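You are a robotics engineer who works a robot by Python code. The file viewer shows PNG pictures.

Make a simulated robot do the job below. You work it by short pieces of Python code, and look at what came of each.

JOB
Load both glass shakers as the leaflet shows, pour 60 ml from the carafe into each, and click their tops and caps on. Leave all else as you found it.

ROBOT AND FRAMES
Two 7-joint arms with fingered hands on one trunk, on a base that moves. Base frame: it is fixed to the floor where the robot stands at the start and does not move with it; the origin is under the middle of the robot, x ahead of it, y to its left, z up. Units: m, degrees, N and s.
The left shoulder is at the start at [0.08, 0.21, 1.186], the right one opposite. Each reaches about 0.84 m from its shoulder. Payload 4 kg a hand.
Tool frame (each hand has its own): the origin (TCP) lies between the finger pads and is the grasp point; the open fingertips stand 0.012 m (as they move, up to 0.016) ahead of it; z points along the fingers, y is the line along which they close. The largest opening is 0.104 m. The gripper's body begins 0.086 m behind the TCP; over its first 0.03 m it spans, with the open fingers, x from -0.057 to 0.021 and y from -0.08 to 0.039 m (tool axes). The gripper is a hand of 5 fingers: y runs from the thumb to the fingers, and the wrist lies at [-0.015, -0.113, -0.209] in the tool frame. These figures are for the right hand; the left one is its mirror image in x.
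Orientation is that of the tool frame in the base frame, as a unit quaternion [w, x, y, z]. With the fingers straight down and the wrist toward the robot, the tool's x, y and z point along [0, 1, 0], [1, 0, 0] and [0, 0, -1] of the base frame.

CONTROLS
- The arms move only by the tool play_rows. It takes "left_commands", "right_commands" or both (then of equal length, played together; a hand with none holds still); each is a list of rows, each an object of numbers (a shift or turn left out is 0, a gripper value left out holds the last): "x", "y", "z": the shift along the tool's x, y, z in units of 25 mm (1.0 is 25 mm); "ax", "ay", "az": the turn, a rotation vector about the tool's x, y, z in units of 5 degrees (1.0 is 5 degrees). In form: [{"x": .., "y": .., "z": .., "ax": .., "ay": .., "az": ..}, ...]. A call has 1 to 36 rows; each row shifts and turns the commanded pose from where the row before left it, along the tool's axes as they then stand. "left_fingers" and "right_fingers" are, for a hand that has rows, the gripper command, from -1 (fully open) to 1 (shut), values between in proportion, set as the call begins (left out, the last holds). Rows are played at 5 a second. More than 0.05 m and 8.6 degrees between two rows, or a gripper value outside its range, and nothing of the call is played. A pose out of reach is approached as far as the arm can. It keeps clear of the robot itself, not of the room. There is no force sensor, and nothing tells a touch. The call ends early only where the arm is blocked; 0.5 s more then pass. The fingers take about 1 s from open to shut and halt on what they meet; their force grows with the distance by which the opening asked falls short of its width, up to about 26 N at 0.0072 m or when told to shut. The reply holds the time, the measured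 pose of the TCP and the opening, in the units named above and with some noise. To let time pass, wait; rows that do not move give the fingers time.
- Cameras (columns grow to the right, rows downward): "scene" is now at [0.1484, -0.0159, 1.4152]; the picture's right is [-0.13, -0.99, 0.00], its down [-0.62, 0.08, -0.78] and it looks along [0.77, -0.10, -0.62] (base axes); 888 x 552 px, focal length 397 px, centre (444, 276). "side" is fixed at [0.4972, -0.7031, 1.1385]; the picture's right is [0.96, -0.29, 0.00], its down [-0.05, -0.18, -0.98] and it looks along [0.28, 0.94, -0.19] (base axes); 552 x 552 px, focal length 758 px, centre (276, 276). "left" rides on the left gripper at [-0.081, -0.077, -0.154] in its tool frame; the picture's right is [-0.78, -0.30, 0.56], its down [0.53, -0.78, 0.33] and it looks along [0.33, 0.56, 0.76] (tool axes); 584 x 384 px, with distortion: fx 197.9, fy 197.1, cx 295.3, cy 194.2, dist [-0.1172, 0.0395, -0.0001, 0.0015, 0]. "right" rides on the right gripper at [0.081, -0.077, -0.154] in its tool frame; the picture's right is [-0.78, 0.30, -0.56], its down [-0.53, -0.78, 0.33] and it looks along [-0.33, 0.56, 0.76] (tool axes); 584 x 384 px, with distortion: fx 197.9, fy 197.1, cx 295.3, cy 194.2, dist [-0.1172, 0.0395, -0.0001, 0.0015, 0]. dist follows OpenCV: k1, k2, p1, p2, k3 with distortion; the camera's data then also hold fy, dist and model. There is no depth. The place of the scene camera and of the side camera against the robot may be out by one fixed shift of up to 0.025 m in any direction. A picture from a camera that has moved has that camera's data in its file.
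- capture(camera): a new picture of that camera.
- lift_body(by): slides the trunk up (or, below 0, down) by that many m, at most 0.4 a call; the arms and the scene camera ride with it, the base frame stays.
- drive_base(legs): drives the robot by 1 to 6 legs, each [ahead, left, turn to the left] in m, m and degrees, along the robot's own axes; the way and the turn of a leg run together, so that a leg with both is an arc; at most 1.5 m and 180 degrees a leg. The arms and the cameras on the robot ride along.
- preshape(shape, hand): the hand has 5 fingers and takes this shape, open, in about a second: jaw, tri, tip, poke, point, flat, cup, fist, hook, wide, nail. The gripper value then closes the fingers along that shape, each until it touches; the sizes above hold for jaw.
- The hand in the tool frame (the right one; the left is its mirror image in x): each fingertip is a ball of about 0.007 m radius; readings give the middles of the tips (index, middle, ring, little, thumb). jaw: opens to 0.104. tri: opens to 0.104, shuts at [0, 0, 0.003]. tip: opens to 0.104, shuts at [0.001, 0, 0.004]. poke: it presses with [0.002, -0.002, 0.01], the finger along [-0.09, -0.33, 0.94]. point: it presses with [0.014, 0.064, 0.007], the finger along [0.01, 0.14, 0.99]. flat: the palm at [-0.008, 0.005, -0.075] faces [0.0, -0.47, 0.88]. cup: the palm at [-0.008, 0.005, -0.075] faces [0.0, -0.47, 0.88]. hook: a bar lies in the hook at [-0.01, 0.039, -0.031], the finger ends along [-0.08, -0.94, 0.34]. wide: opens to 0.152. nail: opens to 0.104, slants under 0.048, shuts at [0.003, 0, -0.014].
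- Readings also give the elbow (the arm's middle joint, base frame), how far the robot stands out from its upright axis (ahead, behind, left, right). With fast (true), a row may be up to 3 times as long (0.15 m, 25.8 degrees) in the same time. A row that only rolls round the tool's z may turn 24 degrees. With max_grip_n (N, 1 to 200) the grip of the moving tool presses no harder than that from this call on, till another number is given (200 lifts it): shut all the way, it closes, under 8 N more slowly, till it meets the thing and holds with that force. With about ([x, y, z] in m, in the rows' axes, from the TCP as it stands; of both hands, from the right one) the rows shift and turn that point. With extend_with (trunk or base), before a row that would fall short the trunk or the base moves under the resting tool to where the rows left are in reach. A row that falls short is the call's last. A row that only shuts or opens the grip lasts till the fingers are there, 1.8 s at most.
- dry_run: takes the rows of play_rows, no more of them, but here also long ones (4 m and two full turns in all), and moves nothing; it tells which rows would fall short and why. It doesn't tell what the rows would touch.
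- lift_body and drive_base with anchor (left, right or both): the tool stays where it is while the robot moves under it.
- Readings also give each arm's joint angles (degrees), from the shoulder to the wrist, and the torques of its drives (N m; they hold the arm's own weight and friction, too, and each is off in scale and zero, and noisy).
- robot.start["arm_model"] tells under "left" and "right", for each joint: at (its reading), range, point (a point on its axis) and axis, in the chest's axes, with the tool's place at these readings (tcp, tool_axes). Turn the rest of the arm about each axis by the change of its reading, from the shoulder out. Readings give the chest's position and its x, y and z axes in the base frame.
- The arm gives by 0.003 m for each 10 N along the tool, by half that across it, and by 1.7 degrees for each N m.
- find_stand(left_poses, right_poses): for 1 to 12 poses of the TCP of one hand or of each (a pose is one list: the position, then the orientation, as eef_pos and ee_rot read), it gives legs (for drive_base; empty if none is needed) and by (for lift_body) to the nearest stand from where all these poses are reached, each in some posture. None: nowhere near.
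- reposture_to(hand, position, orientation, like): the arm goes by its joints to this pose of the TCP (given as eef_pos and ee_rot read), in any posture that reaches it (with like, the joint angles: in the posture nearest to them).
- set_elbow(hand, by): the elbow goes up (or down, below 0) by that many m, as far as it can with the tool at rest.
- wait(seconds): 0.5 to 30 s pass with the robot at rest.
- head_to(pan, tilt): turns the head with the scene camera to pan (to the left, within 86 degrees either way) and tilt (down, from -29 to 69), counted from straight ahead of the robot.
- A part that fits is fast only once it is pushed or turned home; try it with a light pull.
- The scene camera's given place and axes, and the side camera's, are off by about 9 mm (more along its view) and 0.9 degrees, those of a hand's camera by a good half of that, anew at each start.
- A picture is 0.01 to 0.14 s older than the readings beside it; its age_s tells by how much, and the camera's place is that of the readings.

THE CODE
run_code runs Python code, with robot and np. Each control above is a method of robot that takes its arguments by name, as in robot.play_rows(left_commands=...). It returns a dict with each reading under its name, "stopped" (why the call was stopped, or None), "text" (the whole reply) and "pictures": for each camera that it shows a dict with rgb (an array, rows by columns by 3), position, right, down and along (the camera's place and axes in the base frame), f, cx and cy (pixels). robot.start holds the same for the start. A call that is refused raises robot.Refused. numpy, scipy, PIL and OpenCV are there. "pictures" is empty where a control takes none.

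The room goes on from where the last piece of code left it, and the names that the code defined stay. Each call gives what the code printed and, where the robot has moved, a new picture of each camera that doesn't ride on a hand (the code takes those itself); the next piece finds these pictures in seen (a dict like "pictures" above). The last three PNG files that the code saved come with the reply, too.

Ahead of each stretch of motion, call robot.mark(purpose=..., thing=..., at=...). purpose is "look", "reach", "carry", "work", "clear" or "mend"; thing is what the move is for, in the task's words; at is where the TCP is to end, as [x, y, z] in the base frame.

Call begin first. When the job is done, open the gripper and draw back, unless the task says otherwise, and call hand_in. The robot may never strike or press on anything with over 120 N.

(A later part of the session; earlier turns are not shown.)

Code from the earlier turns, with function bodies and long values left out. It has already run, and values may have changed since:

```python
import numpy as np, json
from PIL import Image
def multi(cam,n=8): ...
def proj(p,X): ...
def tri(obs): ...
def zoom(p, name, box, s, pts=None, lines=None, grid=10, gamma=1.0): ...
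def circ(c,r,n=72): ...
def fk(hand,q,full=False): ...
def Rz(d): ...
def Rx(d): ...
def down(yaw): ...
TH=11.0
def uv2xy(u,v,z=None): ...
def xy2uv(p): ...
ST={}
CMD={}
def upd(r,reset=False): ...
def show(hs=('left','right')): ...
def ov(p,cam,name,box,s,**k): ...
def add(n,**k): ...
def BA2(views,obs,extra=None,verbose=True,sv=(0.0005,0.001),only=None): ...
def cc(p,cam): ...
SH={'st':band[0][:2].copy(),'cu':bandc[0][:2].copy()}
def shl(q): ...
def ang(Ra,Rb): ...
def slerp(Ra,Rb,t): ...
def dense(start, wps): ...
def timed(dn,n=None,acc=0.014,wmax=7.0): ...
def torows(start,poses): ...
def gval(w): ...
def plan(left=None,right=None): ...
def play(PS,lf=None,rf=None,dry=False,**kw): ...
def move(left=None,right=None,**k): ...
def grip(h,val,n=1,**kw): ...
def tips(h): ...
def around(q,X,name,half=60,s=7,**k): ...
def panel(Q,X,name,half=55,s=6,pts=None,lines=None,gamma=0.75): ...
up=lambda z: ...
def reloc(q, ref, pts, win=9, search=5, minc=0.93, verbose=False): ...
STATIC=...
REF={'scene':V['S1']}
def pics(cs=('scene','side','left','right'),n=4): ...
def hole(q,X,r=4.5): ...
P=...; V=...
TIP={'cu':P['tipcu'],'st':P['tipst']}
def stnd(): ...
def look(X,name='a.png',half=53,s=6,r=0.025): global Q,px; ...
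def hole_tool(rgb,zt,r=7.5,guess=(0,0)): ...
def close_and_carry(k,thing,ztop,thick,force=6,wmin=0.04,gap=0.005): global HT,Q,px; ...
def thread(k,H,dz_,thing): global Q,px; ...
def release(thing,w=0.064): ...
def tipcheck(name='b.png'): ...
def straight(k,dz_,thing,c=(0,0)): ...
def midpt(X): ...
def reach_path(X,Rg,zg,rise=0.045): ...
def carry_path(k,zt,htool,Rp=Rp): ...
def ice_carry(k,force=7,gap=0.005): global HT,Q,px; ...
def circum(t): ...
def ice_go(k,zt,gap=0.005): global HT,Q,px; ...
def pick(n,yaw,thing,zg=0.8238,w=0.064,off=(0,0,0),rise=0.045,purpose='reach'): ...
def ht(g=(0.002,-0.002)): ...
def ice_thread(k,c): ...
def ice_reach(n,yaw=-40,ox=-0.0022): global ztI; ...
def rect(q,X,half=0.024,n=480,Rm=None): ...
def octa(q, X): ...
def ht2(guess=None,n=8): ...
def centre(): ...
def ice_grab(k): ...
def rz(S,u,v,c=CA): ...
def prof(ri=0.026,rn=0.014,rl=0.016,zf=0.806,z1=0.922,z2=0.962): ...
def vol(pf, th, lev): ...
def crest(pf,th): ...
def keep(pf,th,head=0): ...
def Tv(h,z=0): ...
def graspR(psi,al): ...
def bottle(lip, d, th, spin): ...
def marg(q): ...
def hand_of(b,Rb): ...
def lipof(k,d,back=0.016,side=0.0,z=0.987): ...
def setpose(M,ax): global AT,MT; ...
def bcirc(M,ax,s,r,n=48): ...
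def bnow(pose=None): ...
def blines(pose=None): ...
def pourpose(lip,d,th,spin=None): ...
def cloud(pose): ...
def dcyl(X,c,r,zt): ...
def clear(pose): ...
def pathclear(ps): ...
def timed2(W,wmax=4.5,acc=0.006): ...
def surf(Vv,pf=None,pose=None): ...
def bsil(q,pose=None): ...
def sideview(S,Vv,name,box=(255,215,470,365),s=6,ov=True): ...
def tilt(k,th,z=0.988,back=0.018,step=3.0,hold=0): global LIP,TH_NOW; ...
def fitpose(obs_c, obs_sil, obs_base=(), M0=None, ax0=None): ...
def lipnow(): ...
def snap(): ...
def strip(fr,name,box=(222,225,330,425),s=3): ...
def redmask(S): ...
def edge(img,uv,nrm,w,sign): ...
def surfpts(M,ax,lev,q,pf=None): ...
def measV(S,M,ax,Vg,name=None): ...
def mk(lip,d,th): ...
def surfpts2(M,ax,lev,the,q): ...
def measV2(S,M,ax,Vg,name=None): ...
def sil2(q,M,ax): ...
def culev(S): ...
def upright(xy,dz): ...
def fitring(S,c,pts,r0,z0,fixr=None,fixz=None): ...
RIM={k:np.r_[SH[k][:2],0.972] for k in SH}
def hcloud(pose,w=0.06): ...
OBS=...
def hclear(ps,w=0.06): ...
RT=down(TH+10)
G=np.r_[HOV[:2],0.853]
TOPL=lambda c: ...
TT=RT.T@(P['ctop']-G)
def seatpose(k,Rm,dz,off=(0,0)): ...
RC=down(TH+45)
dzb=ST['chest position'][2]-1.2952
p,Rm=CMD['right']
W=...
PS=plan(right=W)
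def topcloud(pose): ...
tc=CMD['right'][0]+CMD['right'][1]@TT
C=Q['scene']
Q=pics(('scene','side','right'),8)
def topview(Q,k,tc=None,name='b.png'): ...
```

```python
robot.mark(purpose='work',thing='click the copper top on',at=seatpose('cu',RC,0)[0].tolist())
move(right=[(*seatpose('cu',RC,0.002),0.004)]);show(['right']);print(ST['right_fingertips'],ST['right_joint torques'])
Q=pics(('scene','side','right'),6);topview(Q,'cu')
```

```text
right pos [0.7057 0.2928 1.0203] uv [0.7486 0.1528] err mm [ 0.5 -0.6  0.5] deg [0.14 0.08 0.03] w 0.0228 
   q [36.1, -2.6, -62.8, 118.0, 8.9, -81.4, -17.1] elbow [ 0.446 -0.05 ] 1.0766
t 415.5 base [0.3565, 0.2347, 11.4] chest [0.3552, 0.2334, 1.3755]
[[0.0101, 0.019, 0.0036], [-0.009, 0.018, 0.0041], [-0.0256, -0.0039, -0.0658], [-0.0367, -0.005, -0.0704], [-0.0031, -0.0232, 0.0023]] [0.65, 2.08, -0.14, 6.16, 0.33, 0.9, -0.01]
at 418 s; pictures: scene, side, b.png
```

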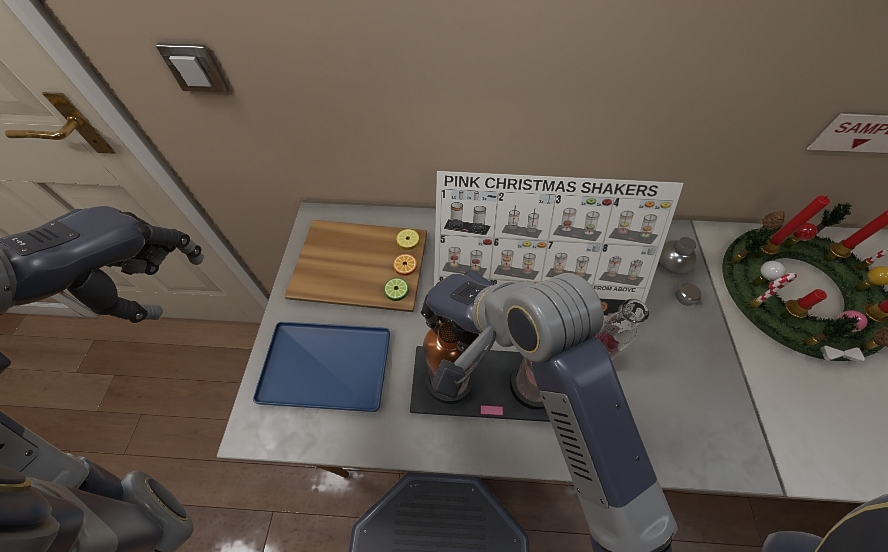

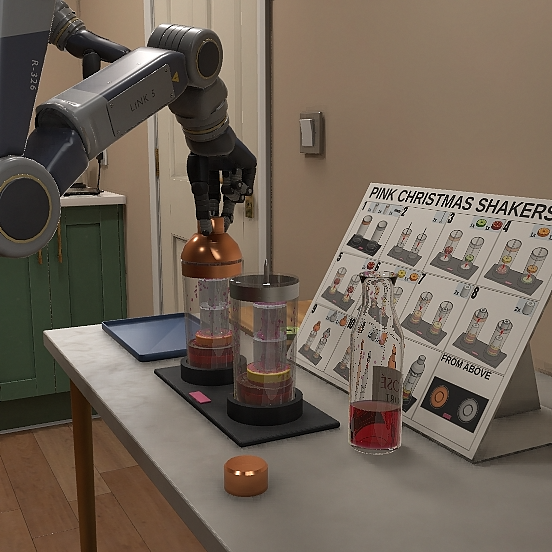

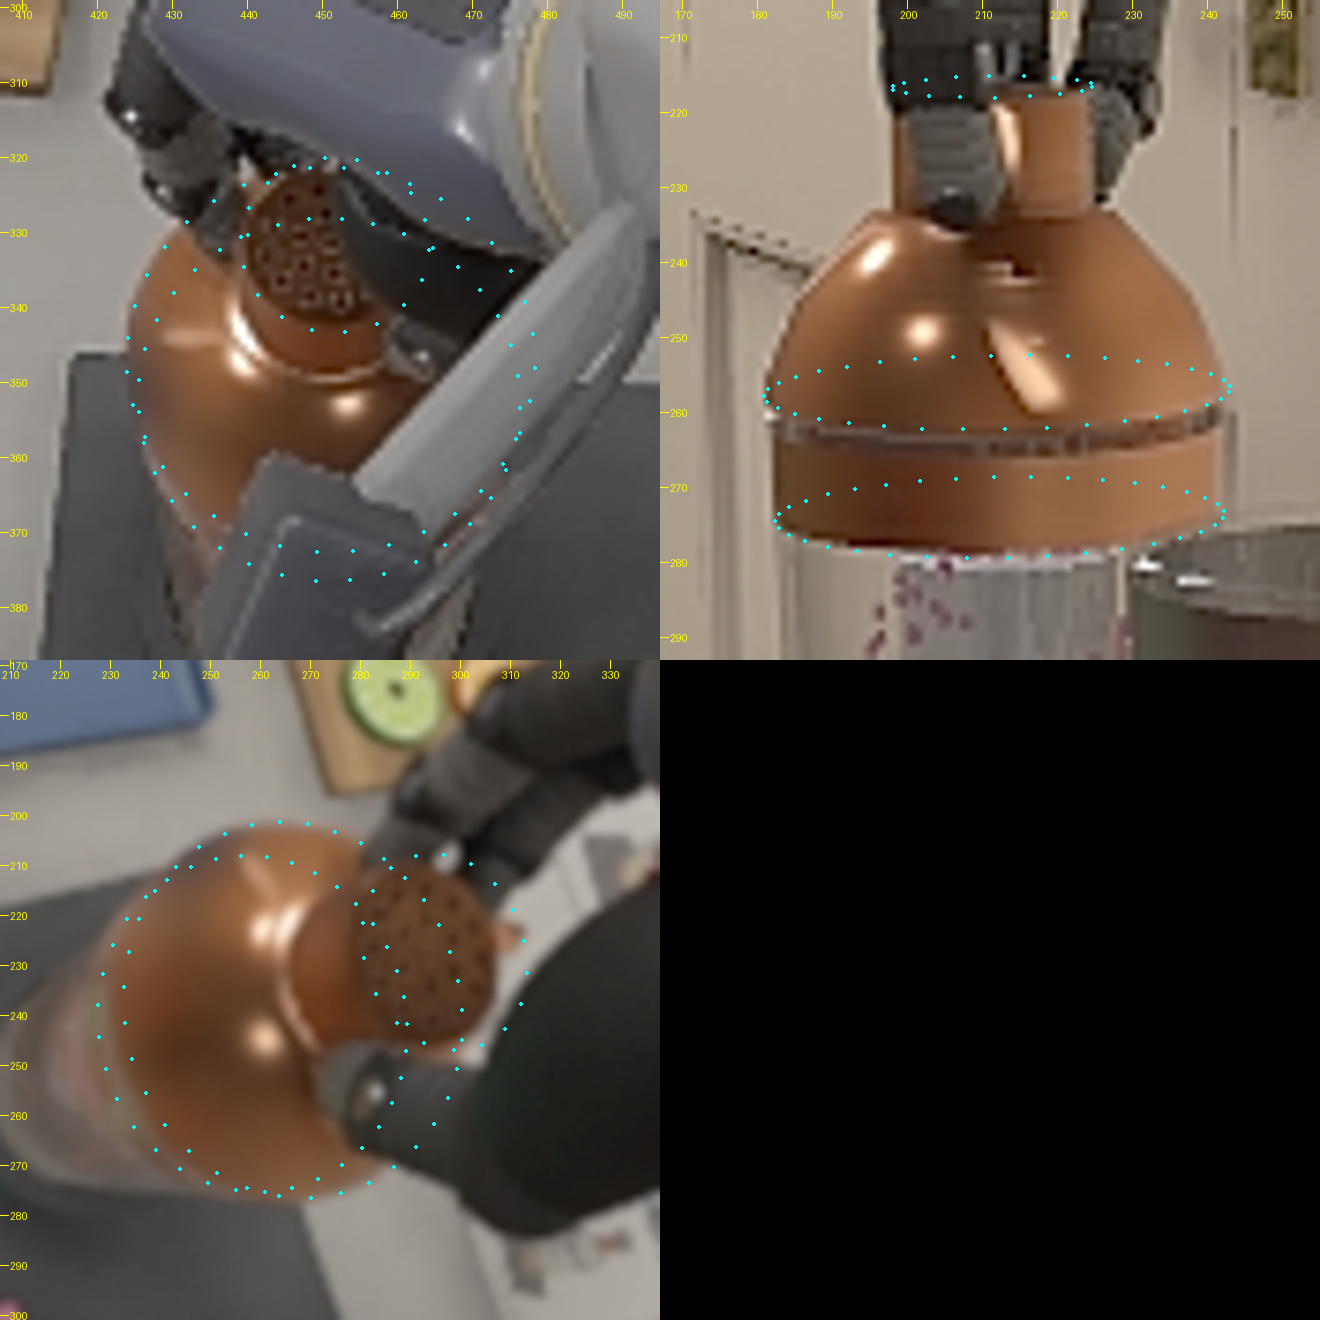

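```python
def force(t0,h='right'):
    q=np.array(ST[h+'_joint angles']);p0_,_=fk(h,q);J=np.array([(fk(h,q+0.01*np.eye(7)[i])[0]-p0_)/np.radians(0.01) for i in range(7)])
    dt=np.array(ST[h+'_joint torques'])-t0;F=np.linalg.lstsq(J,dt,rcond=None)[0];return np.round(Rz(ST['robot x, y, heading'][2])@F,1)
def soft(ps,**kw):
    r=upd(robot.play_rows(right_commands=torows(CMD['right'],ps),**kw));CMD['right']=ps[-1];return r
t0=np.array(ST['right_joint torques']);S_a=Q['side']
soft([seatpose('cu',RC,z) for z in(-0.001,-0.004,-0.006,-0.008,-0.008)]);show(['right']);print('F',force(t0),ST['right_fingertips'])
Q=pics(('scene','side','right'),4);topview(Q,'cu',RIM['cu']+up(0.0552))
```

```text
right pos [0.7073 0.2929 1.0169] uv [0.7502 0.1526] err mm [ 2.1 -0.5  7.1] deg [ 0.09 -0.51 -0.19] w 0.0226 
   q [36.1, -3.6, -62.3, 117.7, 8.4, -80.4, -18.0] elbow [ 0.442 -0.048] 1.0754
t 422.4 base [0.3566, 0.2347, 11.4] chest [0.3538, 0.2317, 1.3757]
F [ -0.7   3.9 -19.7] [[0.0101, 0.019, 0.0036], [-0.0085, 0.0172, 0.0026], [-0.0256, -0.0039, -0.0658], [-0.0367, -0.005, -0.0704], [0.0005, -0.0232, 0.0032]]
at 424 s; pictures: scene, side, b.png
```

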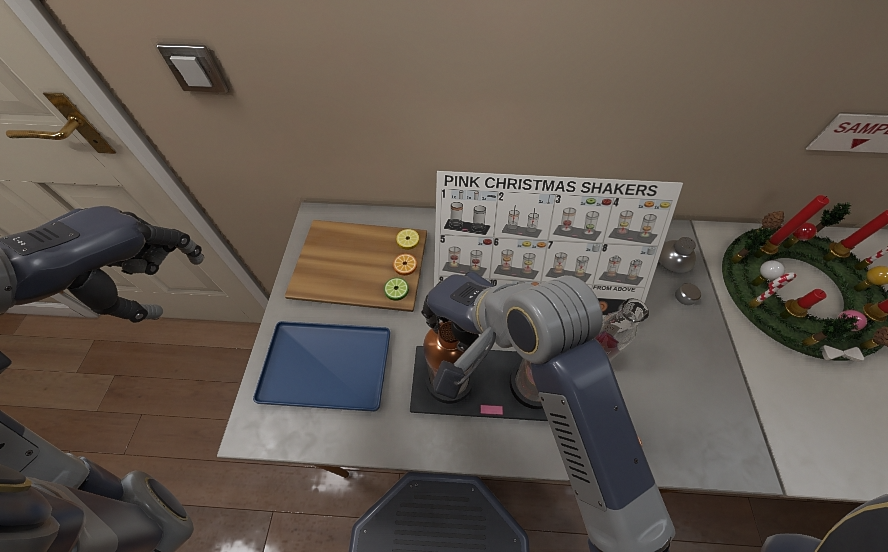

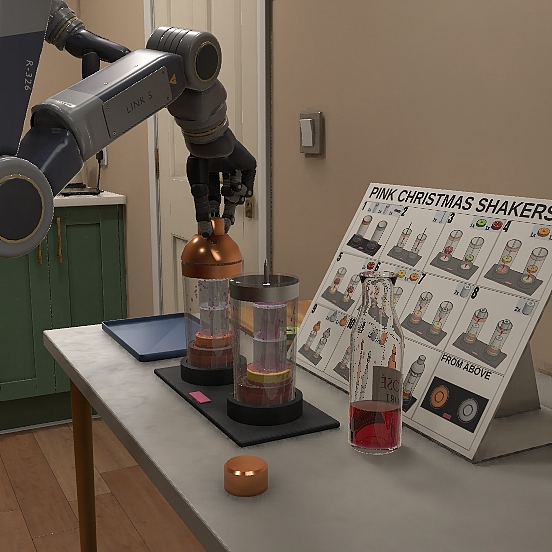

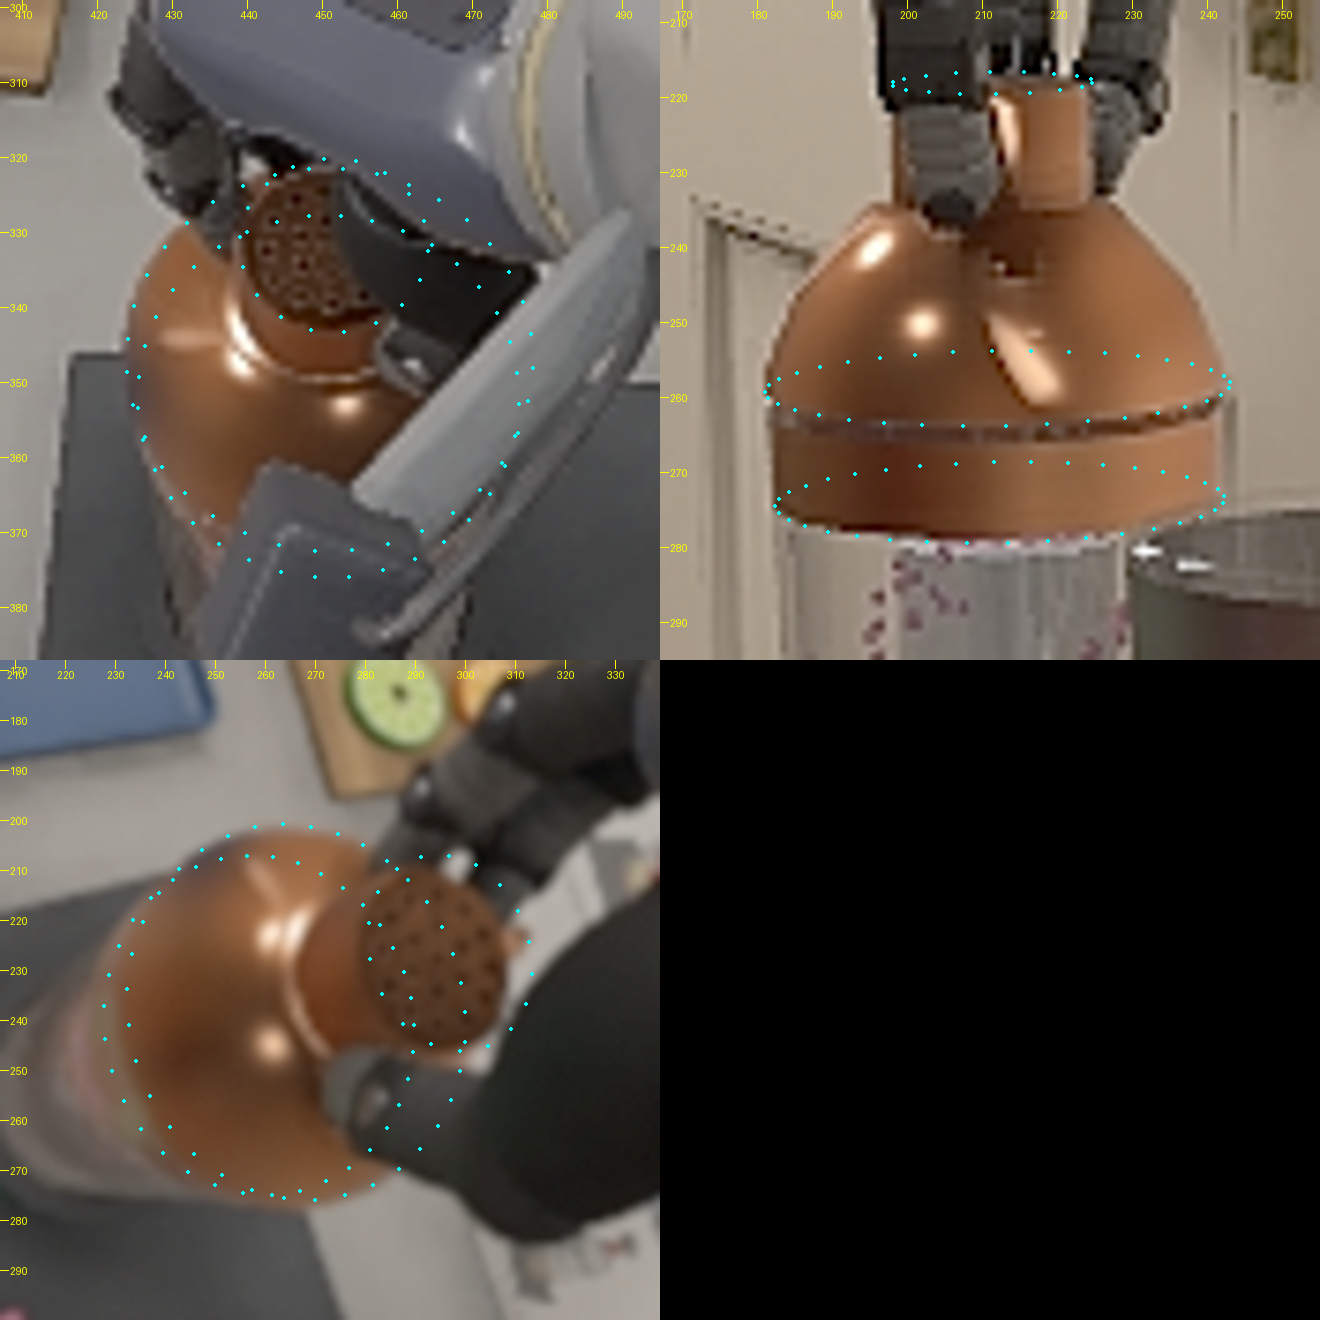

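```python
soft([seatpose('cu',RC,z) for z in(-0.010,-0.012,-0.012)]);print('F',force(t0));S_b=cc(multi('side',2),'side')
soft([seatpose('cu',RC,z) for z in(-0.007,-0.002,0.002,0.004,0.0055)]);show(['right']);print('F',force(t0))
S_c=cc(multi('side',3),'side')
def trio(Ss,box,s,name='a.png'):
    ims=[zoom(S,None,box,s,gamma=.7) for S in Ss];w,h=ims[0].size;o=Image.new('RGB',(w*len(ims),h))
    for i,im in enumerate(ims):o.paste(im,(i*w,0))
    o.save(name)
trio([Q['side'],S_b,S_c],(175,205,250,390),5.6)
```

```text
F [ -1.9   2.8 -25. ]
right pos [0.7051 0.2933 1.0209] uv [0.7481 0.1534] err mm [-0.1 -0.1 -2.4] deg [-0.3   0.21 -0.08] w 0.0228 
   q [35.3, -1.9, -62.9, 118.1, 8.7, -82.0, -16.1] elbow [ 0.449 -0.053] 1.0783
t 429.5 base [0.3565, 0.2347, 11.4] chest [0.3573, 0.2328, 1.375]
F [-2.2 -1.5 10.3]
at 430 s; pictures: scene, side, a.png
```

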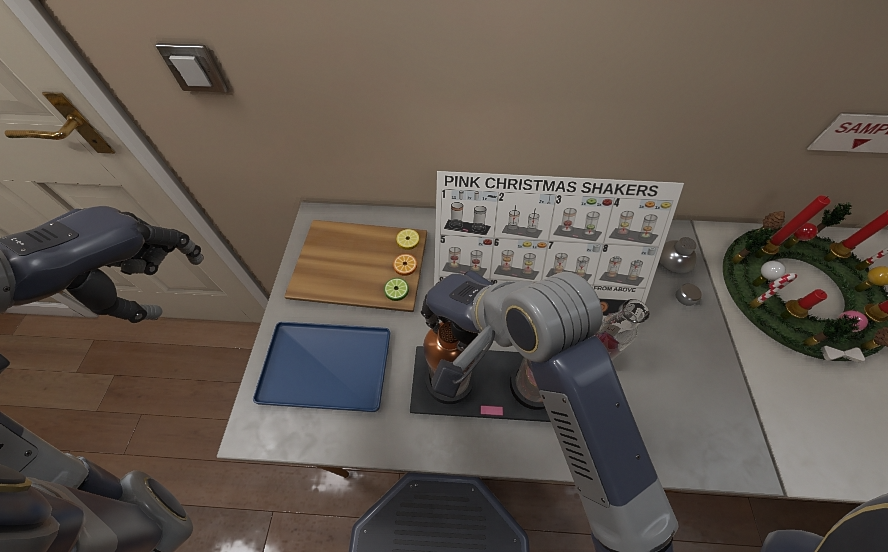

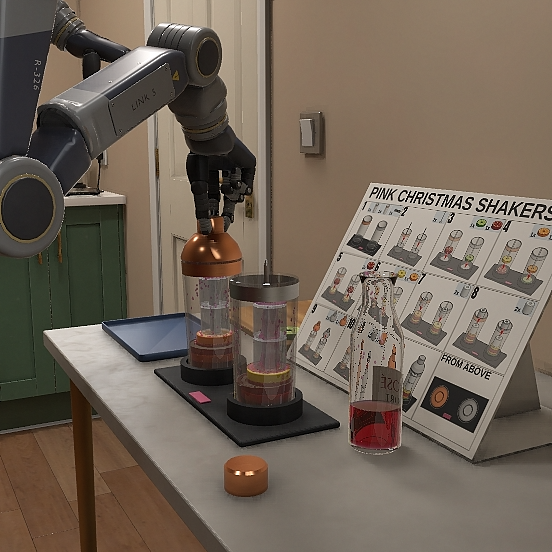

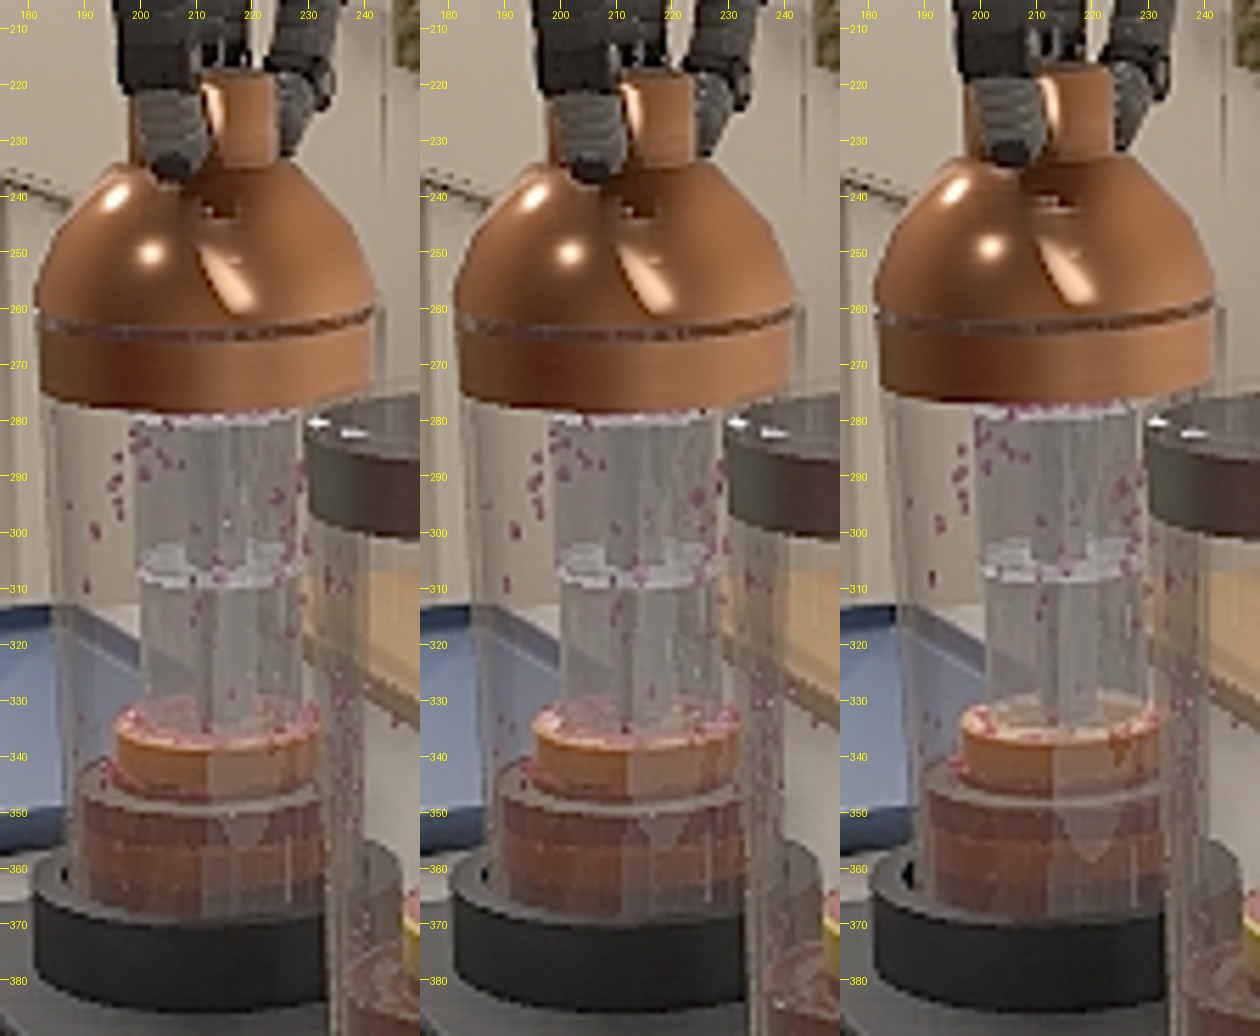

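```python
soft([seatpose('cu',RC,z) for z in(0.003,0.0005)])
robot.mark(purpose='clear',thing='copper top',at=uv2xy(0.83,-0.10,1.10).tolist())
grip('right',gval(0.066))
p,Rm=CMD['right'];RS=down(TH+7)
WR=[(p+up(0.055),Rm,0.025,0.025),(uv2xy(0.84,-0.11,1.10),RS,0.04)]
WL=[(uv2xy(0.72,0.55,1.14),down(TH-15)@Rx(-25),0.03)]
PS=plan(WL,WR);r=play(PS,dry=True)
if 'every row is in reach' in r['text']:
    play(PS);show(['left','right'])
Q=pics(('scene','side'),4)
zoom(Q['scene'],'a.png',(640,170,888,380),5,gamma=.8)
zoom(V['p62b']['scene'],'b.png',(640,140,888,350),5,gamma=.8)
zoom(Q['side'],'c.png',(160,200,320,430),5,gamma=.8)
```

```text
12 rows; every row is in reach
left fingertips at the last pose, as now bent (base frame): [[0.633, 0.676, 1.151], [0.578, 0.687, 1.181], [0.573, 0.705, 1.187], [0.569, 0.716, 1.191], [0.57, 0.68, 1.122]]
right fingertips at the last pose, as now bent (base frame): [[0.881, 0.074, 1.095], [0.887, 0.057, 1.095], [0.847, 0.027, 1.156], [0.849, 0.016, 1.162], [0.806, 0.04, 1.097]]
left pos [0.6009 0.6786 1.1399] uv [0.7193 0.5515] err mm [-0.9  1.3 -0.1] deg [ 0.17 -0.01  0.22] w 0.0545 
   q [91.6, 10.5, -18.7, 119.3, 69.7, -104.0, -53.0] elbow [0.463 0.406] 1.0751
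right pos [0.8455 0.0525 1.0996] uv [ 0.84   -0.1098] err mm [-0.1  0.2 -0.4] deg [-0.19  0.13  0.23] w 0.0652 
   q [55.4, 22.4, -41.8, 117.5, 25.3, -96.1, -6.3] elbow [ 0.522 -0.139] 1.0894
t 439.2 base [0.3565, 0.2347, 11.4] chest [0.3564, 0.2311, 1.3753]
at 440 s; pictures: scene, side, a.png, b.png, c.png
```

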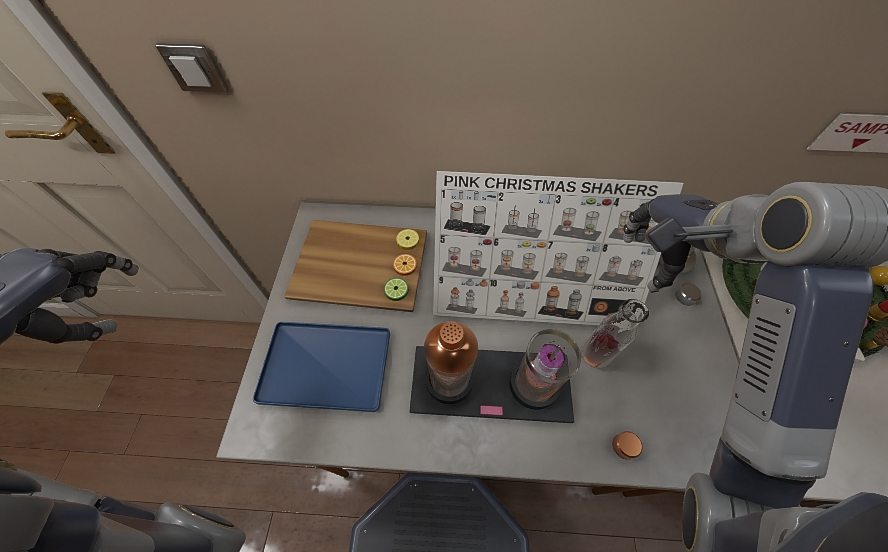

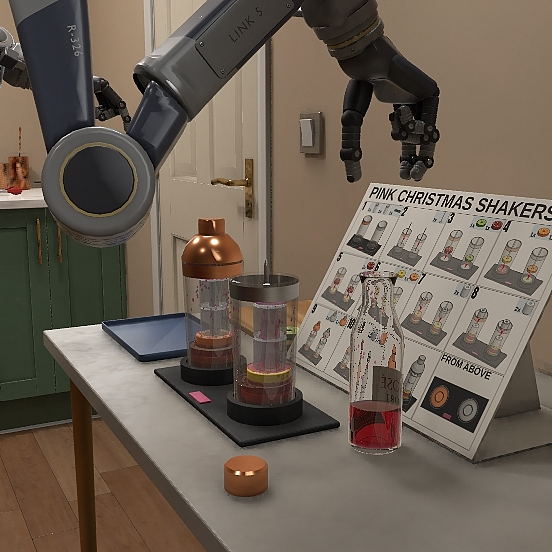

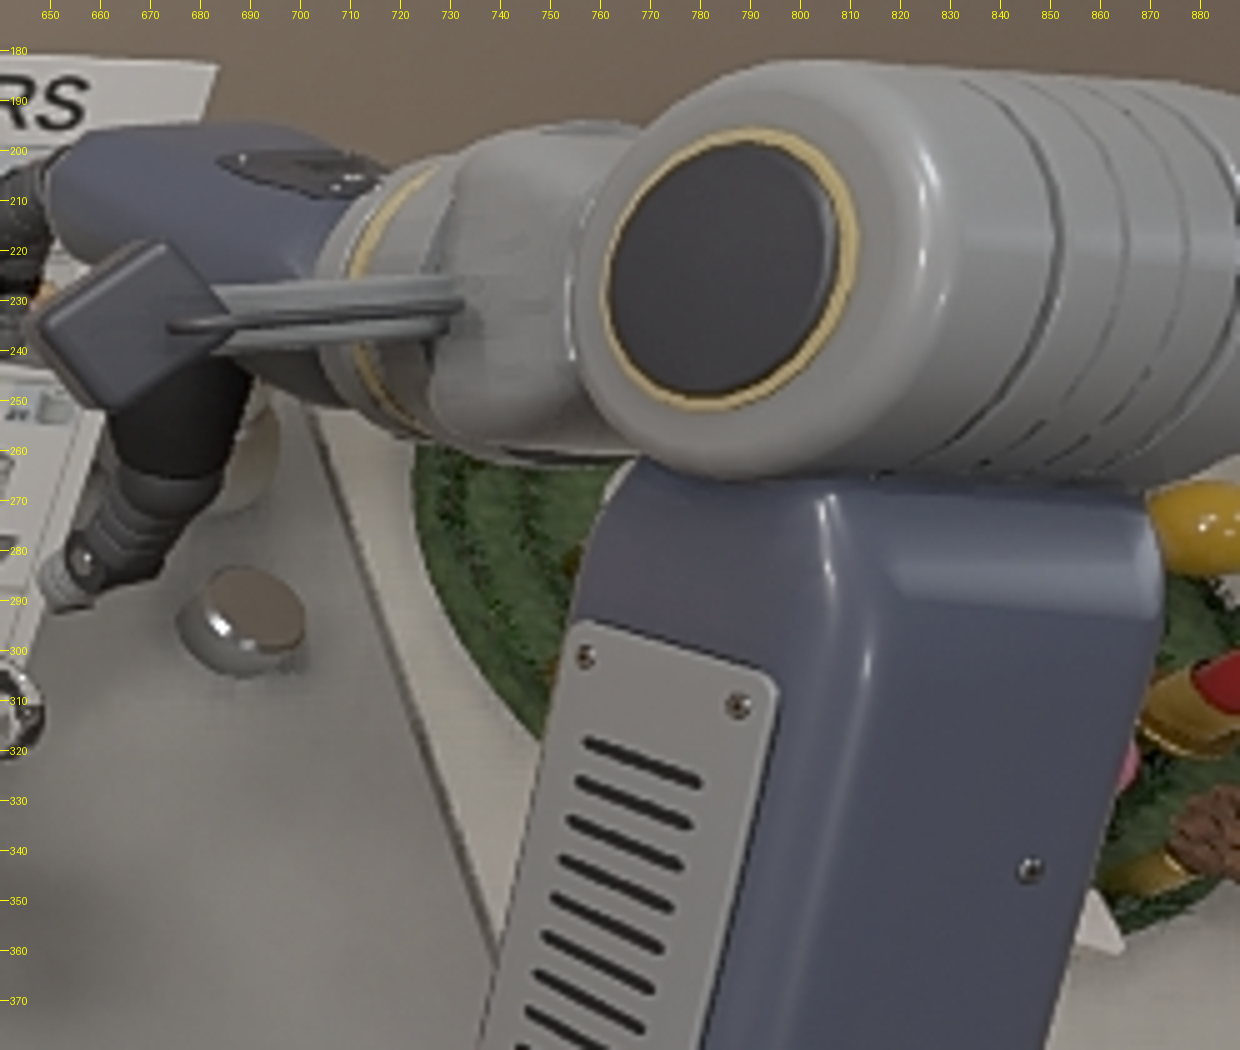

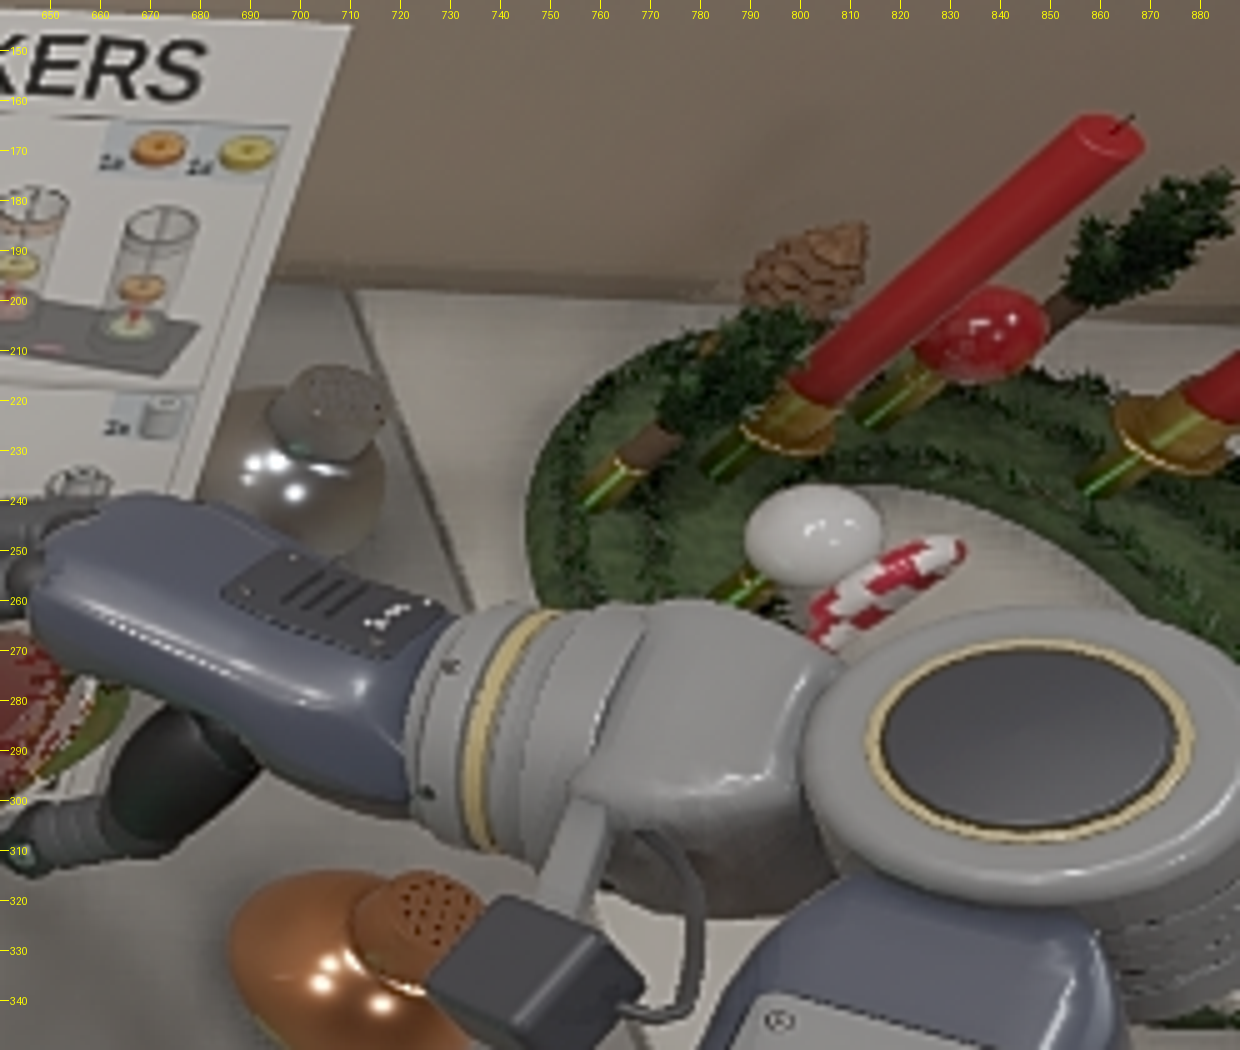

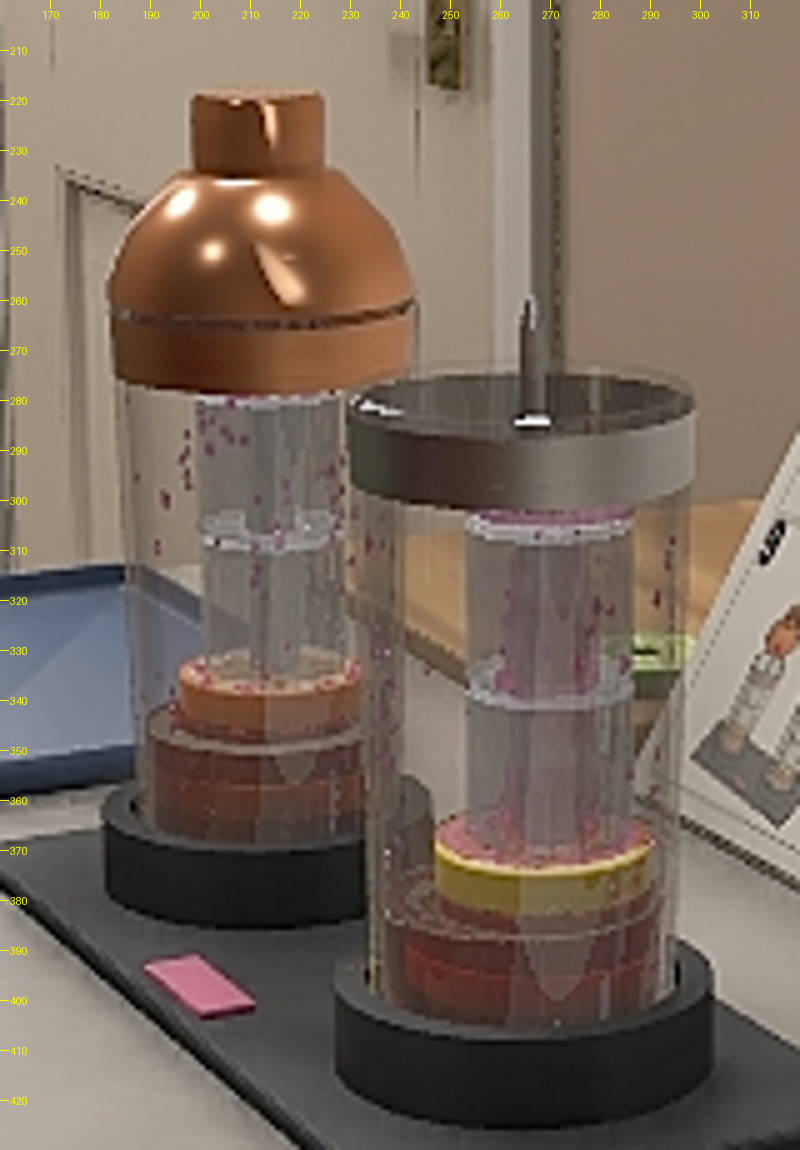

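```python
A_,B_=V['p62b']['scene'],V['cu_hover']['scene']
for nm,a,b in(('candle tip',(861.5,167),(824.5,199)),('cane',(828,249),(791,276)),('ball',(802.5,247),(772,269.5))):
    X,res=tri([(A_,*a),(B_,*b)]);print(nm,np.round([*xy2uv(X),X[2]],3),res)
robot.mark(purpose='reach',thing='steel top',at=(P['stop']-up(0.008)).tolist())
upd(robot.drive_base(legs=[[0.003,-0.165,8]]),reset=True);show(['left','right']);print(np.round(xy2uv(np.array(ST['robot x, y, heading'][:2])),3))
REF['scene']=cc(multi('scene',8),'scene');STATIC=[k for k in STATIC if k not in('ctop',)]
Q=pics(('scene','side','right'),4)
Image.fromarray(Q['right']['rgb']).resize((1168,768),Image.BICUBIC).save('a.png')
```

```text
candle tip [ 1.082 -0.542  0.984] [0.0002 0.0002]
cane [ 0.915 -0.43   0.963] [0.0003 0.0003]
ball [ 0.992 -0.492  0.868] [0.0008 0.0008]
left pos [0.5845 0.5482 1.1395] uv [0.6784 0.4266] err mm [0. 0. 0.] deg [0. 0. 0.] w 0.0545 
   q [91.6, 10.5, -18.7, 119.3, 69.7, -104.0, -53.0] elbow [0.442 0.249] 1.076
right pos [ 0.9121 -0.0375  1.099 ] uv [ 0.8882 -0.2108] err mm [0. 0. 0.] deg [0. 0. 0.] w 0.0652 
   q [55.3, 22.5, -41.7, 117.5, 25.4, -96.2, -6.3] elbow [ 0.577 -0.286] 1.0916
t 442.1 base [0.403, 0.0718, 19.4] chest [0.4036, 0.0708, 1.3747]
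[ 0.409 -0.006]
at 445 s; pictures: scene, side, a.png
```

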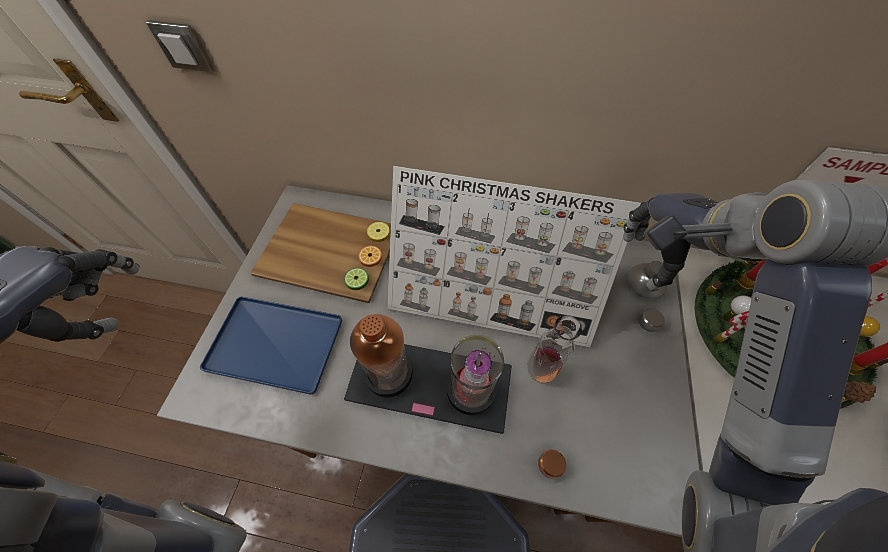

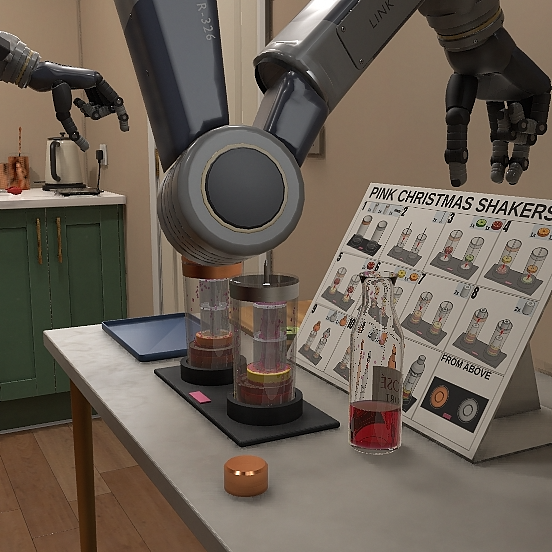

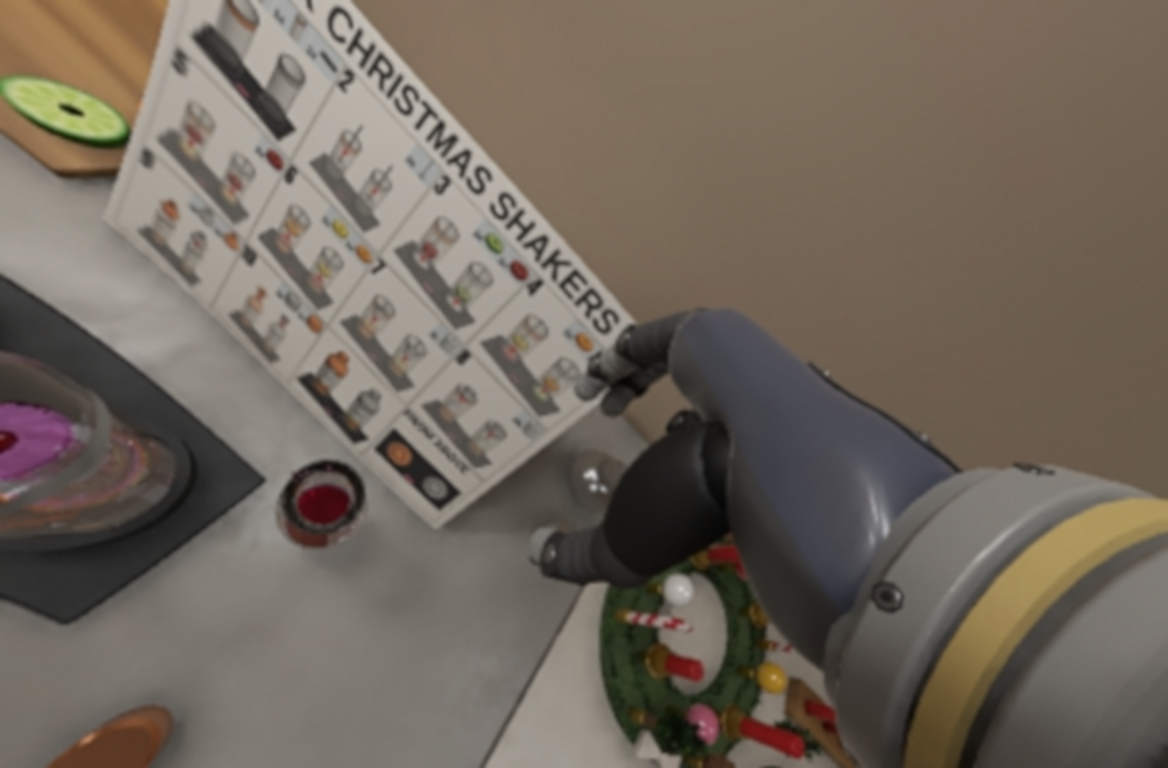

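```python
H_=Q['right'];WRT={}
for nm,a,b,c in(('cane',(828,249),(791,276),(343.5,313.3)),('ball',(802.5,247),(772,269.5),(339.2,294.7)),('short',(859,272),(820,296),(348,335.5))):
    X,res=tri([(A_,*a),(B_,*b),(H_,*c)]);WRT[nm]=X;print(nm,np.round([*xy2uv(X),X[2]],3),res)
WRT['candle']=uv2xy(1.082,-0.542,0.99)
def leafd(X):
    uvs=np.array([[*xy2uv(x),x[2]] for x in X]);a=np.array([0.878,0.80]);e=np.array([0.157,0.26]);t=np.clip((uvs[:,[0,2]]-a)@e/(e@e),0,1)
    d=np.linalg.norm(uvs[:,[0,2]]-a-t[:,None]*e,axis=1);return np.hypot(d,np.clip(-0.223-uvs[:,1],0,None)).min()
def wclear(ps,w=0.045):
    o={'leaf':min(leafd(hcloud(p,w)) for p in ps)}
    for k,X in WRT.items():
        o[k]=min(min(np.linalg.norm(p[0]+p[1]@[-0.015,-0.113,-0.209]-X)-0.075,np.linalg.norm(p[0]+p[1]@[-0.015,-0.07,-0.14]-X)-0.055,np.linalg.norm(hcloud(p,w)-X,axis=1).min()) for p in ps)
    return {k:round(v*1000) for k,v in o.items()}
RT2=down(TH+12);HOV2=P['stop']+up(0.035)-RT2[:,0]*0.0037
W=[(uv2xy(1.01,-0.35,1.04),RT2,0.04,0.07),(HOV2+up(0.04),RT2,0.03,0.03),(HOV2,RT2,0.02)]
PS=plan(right=W);print(wclear(PS['right']+[(HOV2-up(0.045),RT2)]))
r=play({'right':PS['right']+[(HOV2-up(0.045),RT2)]},dry=True)
```

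```text
cane [ 0.931 -0.453  0.942] [0.0008 0.0018 0.0011]
ball [ 0.994 -0.494  0.866] [0.0009 0.0007 0.0002]
short [ 0.918 -0.533  0.898] [0.0015 0.0016 0.0006]
{'leaf': 37, 'cane': 56, 'ball': 115, 'short': 143, 'candle': 136}
14 rows; every row is in reach
right fingertips at the last pose, as now bent (base frame): [[1.137, -0.112, 0.848], [1.144, -0.129, 0.848], [1.107, -0.162, 0.908], [1.11, -0.172, 0.914], [1.065, -0.152, 0.849]]
at 448 s; pictures: scene, side
```

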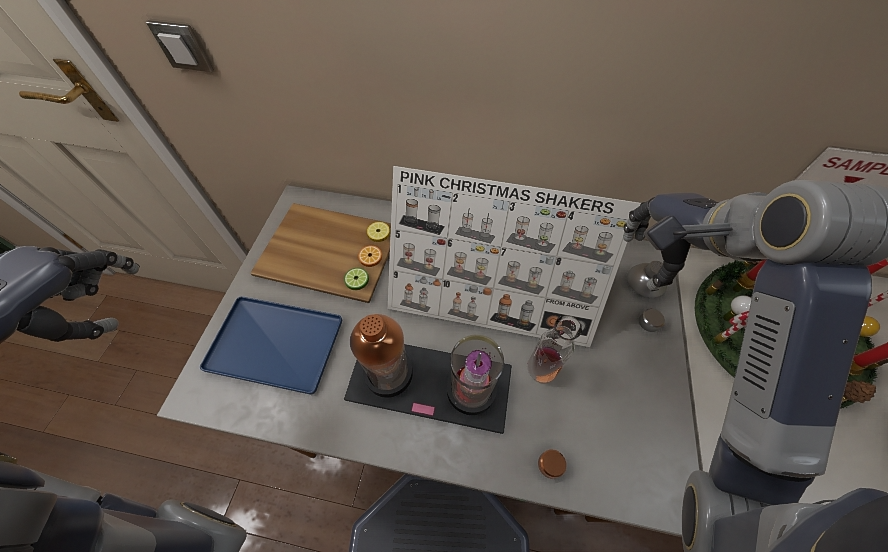

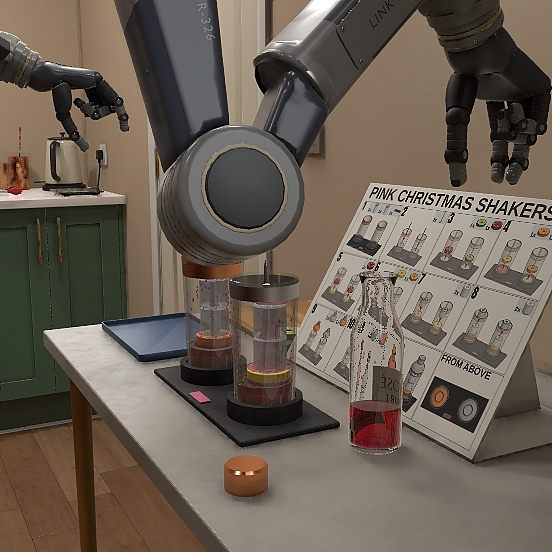

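```python
play(PS);show(['right'])
Q=pics(('scene','right'),8);V['stop_h']=Q
px=panel(Q,P['stop']-up(0.02),'b.png',half=55,s=6,lines=TOPL(P['stop'])[:2],pts=tips('right'),gamma=.7)
zoom(Q['right'],'a.png',(215,200,305,290),12,gamma=.7,pts=proj(Q['right'],np.vstack([l[::2] for l in TOPL(P['stop'])[:2]]+[[P['stop']]])))
```

```text
right pos [ 1.1029 -0.136   0.8968] uv [ 1.0567 -0.3439] err mm [-0.4  0.7  0.8] deg [ 0.19 -0.13  0.1 ] w 0.0651 
   q [45.4, 39.9, -32.9, 45.6, 41.3, -48.9, -35.1] elbow [ 0.657 -0.319] 1.1334
t 454.3 base [0.403, 0.0719, 19.4] chest [0.4039, 0.0731, 1.3752]
b.png {'scene': (598, 217), 'right': (210, 183)} scale 6 tile 660
at 456 s; pictures: scene, side, b.png, a.png
```

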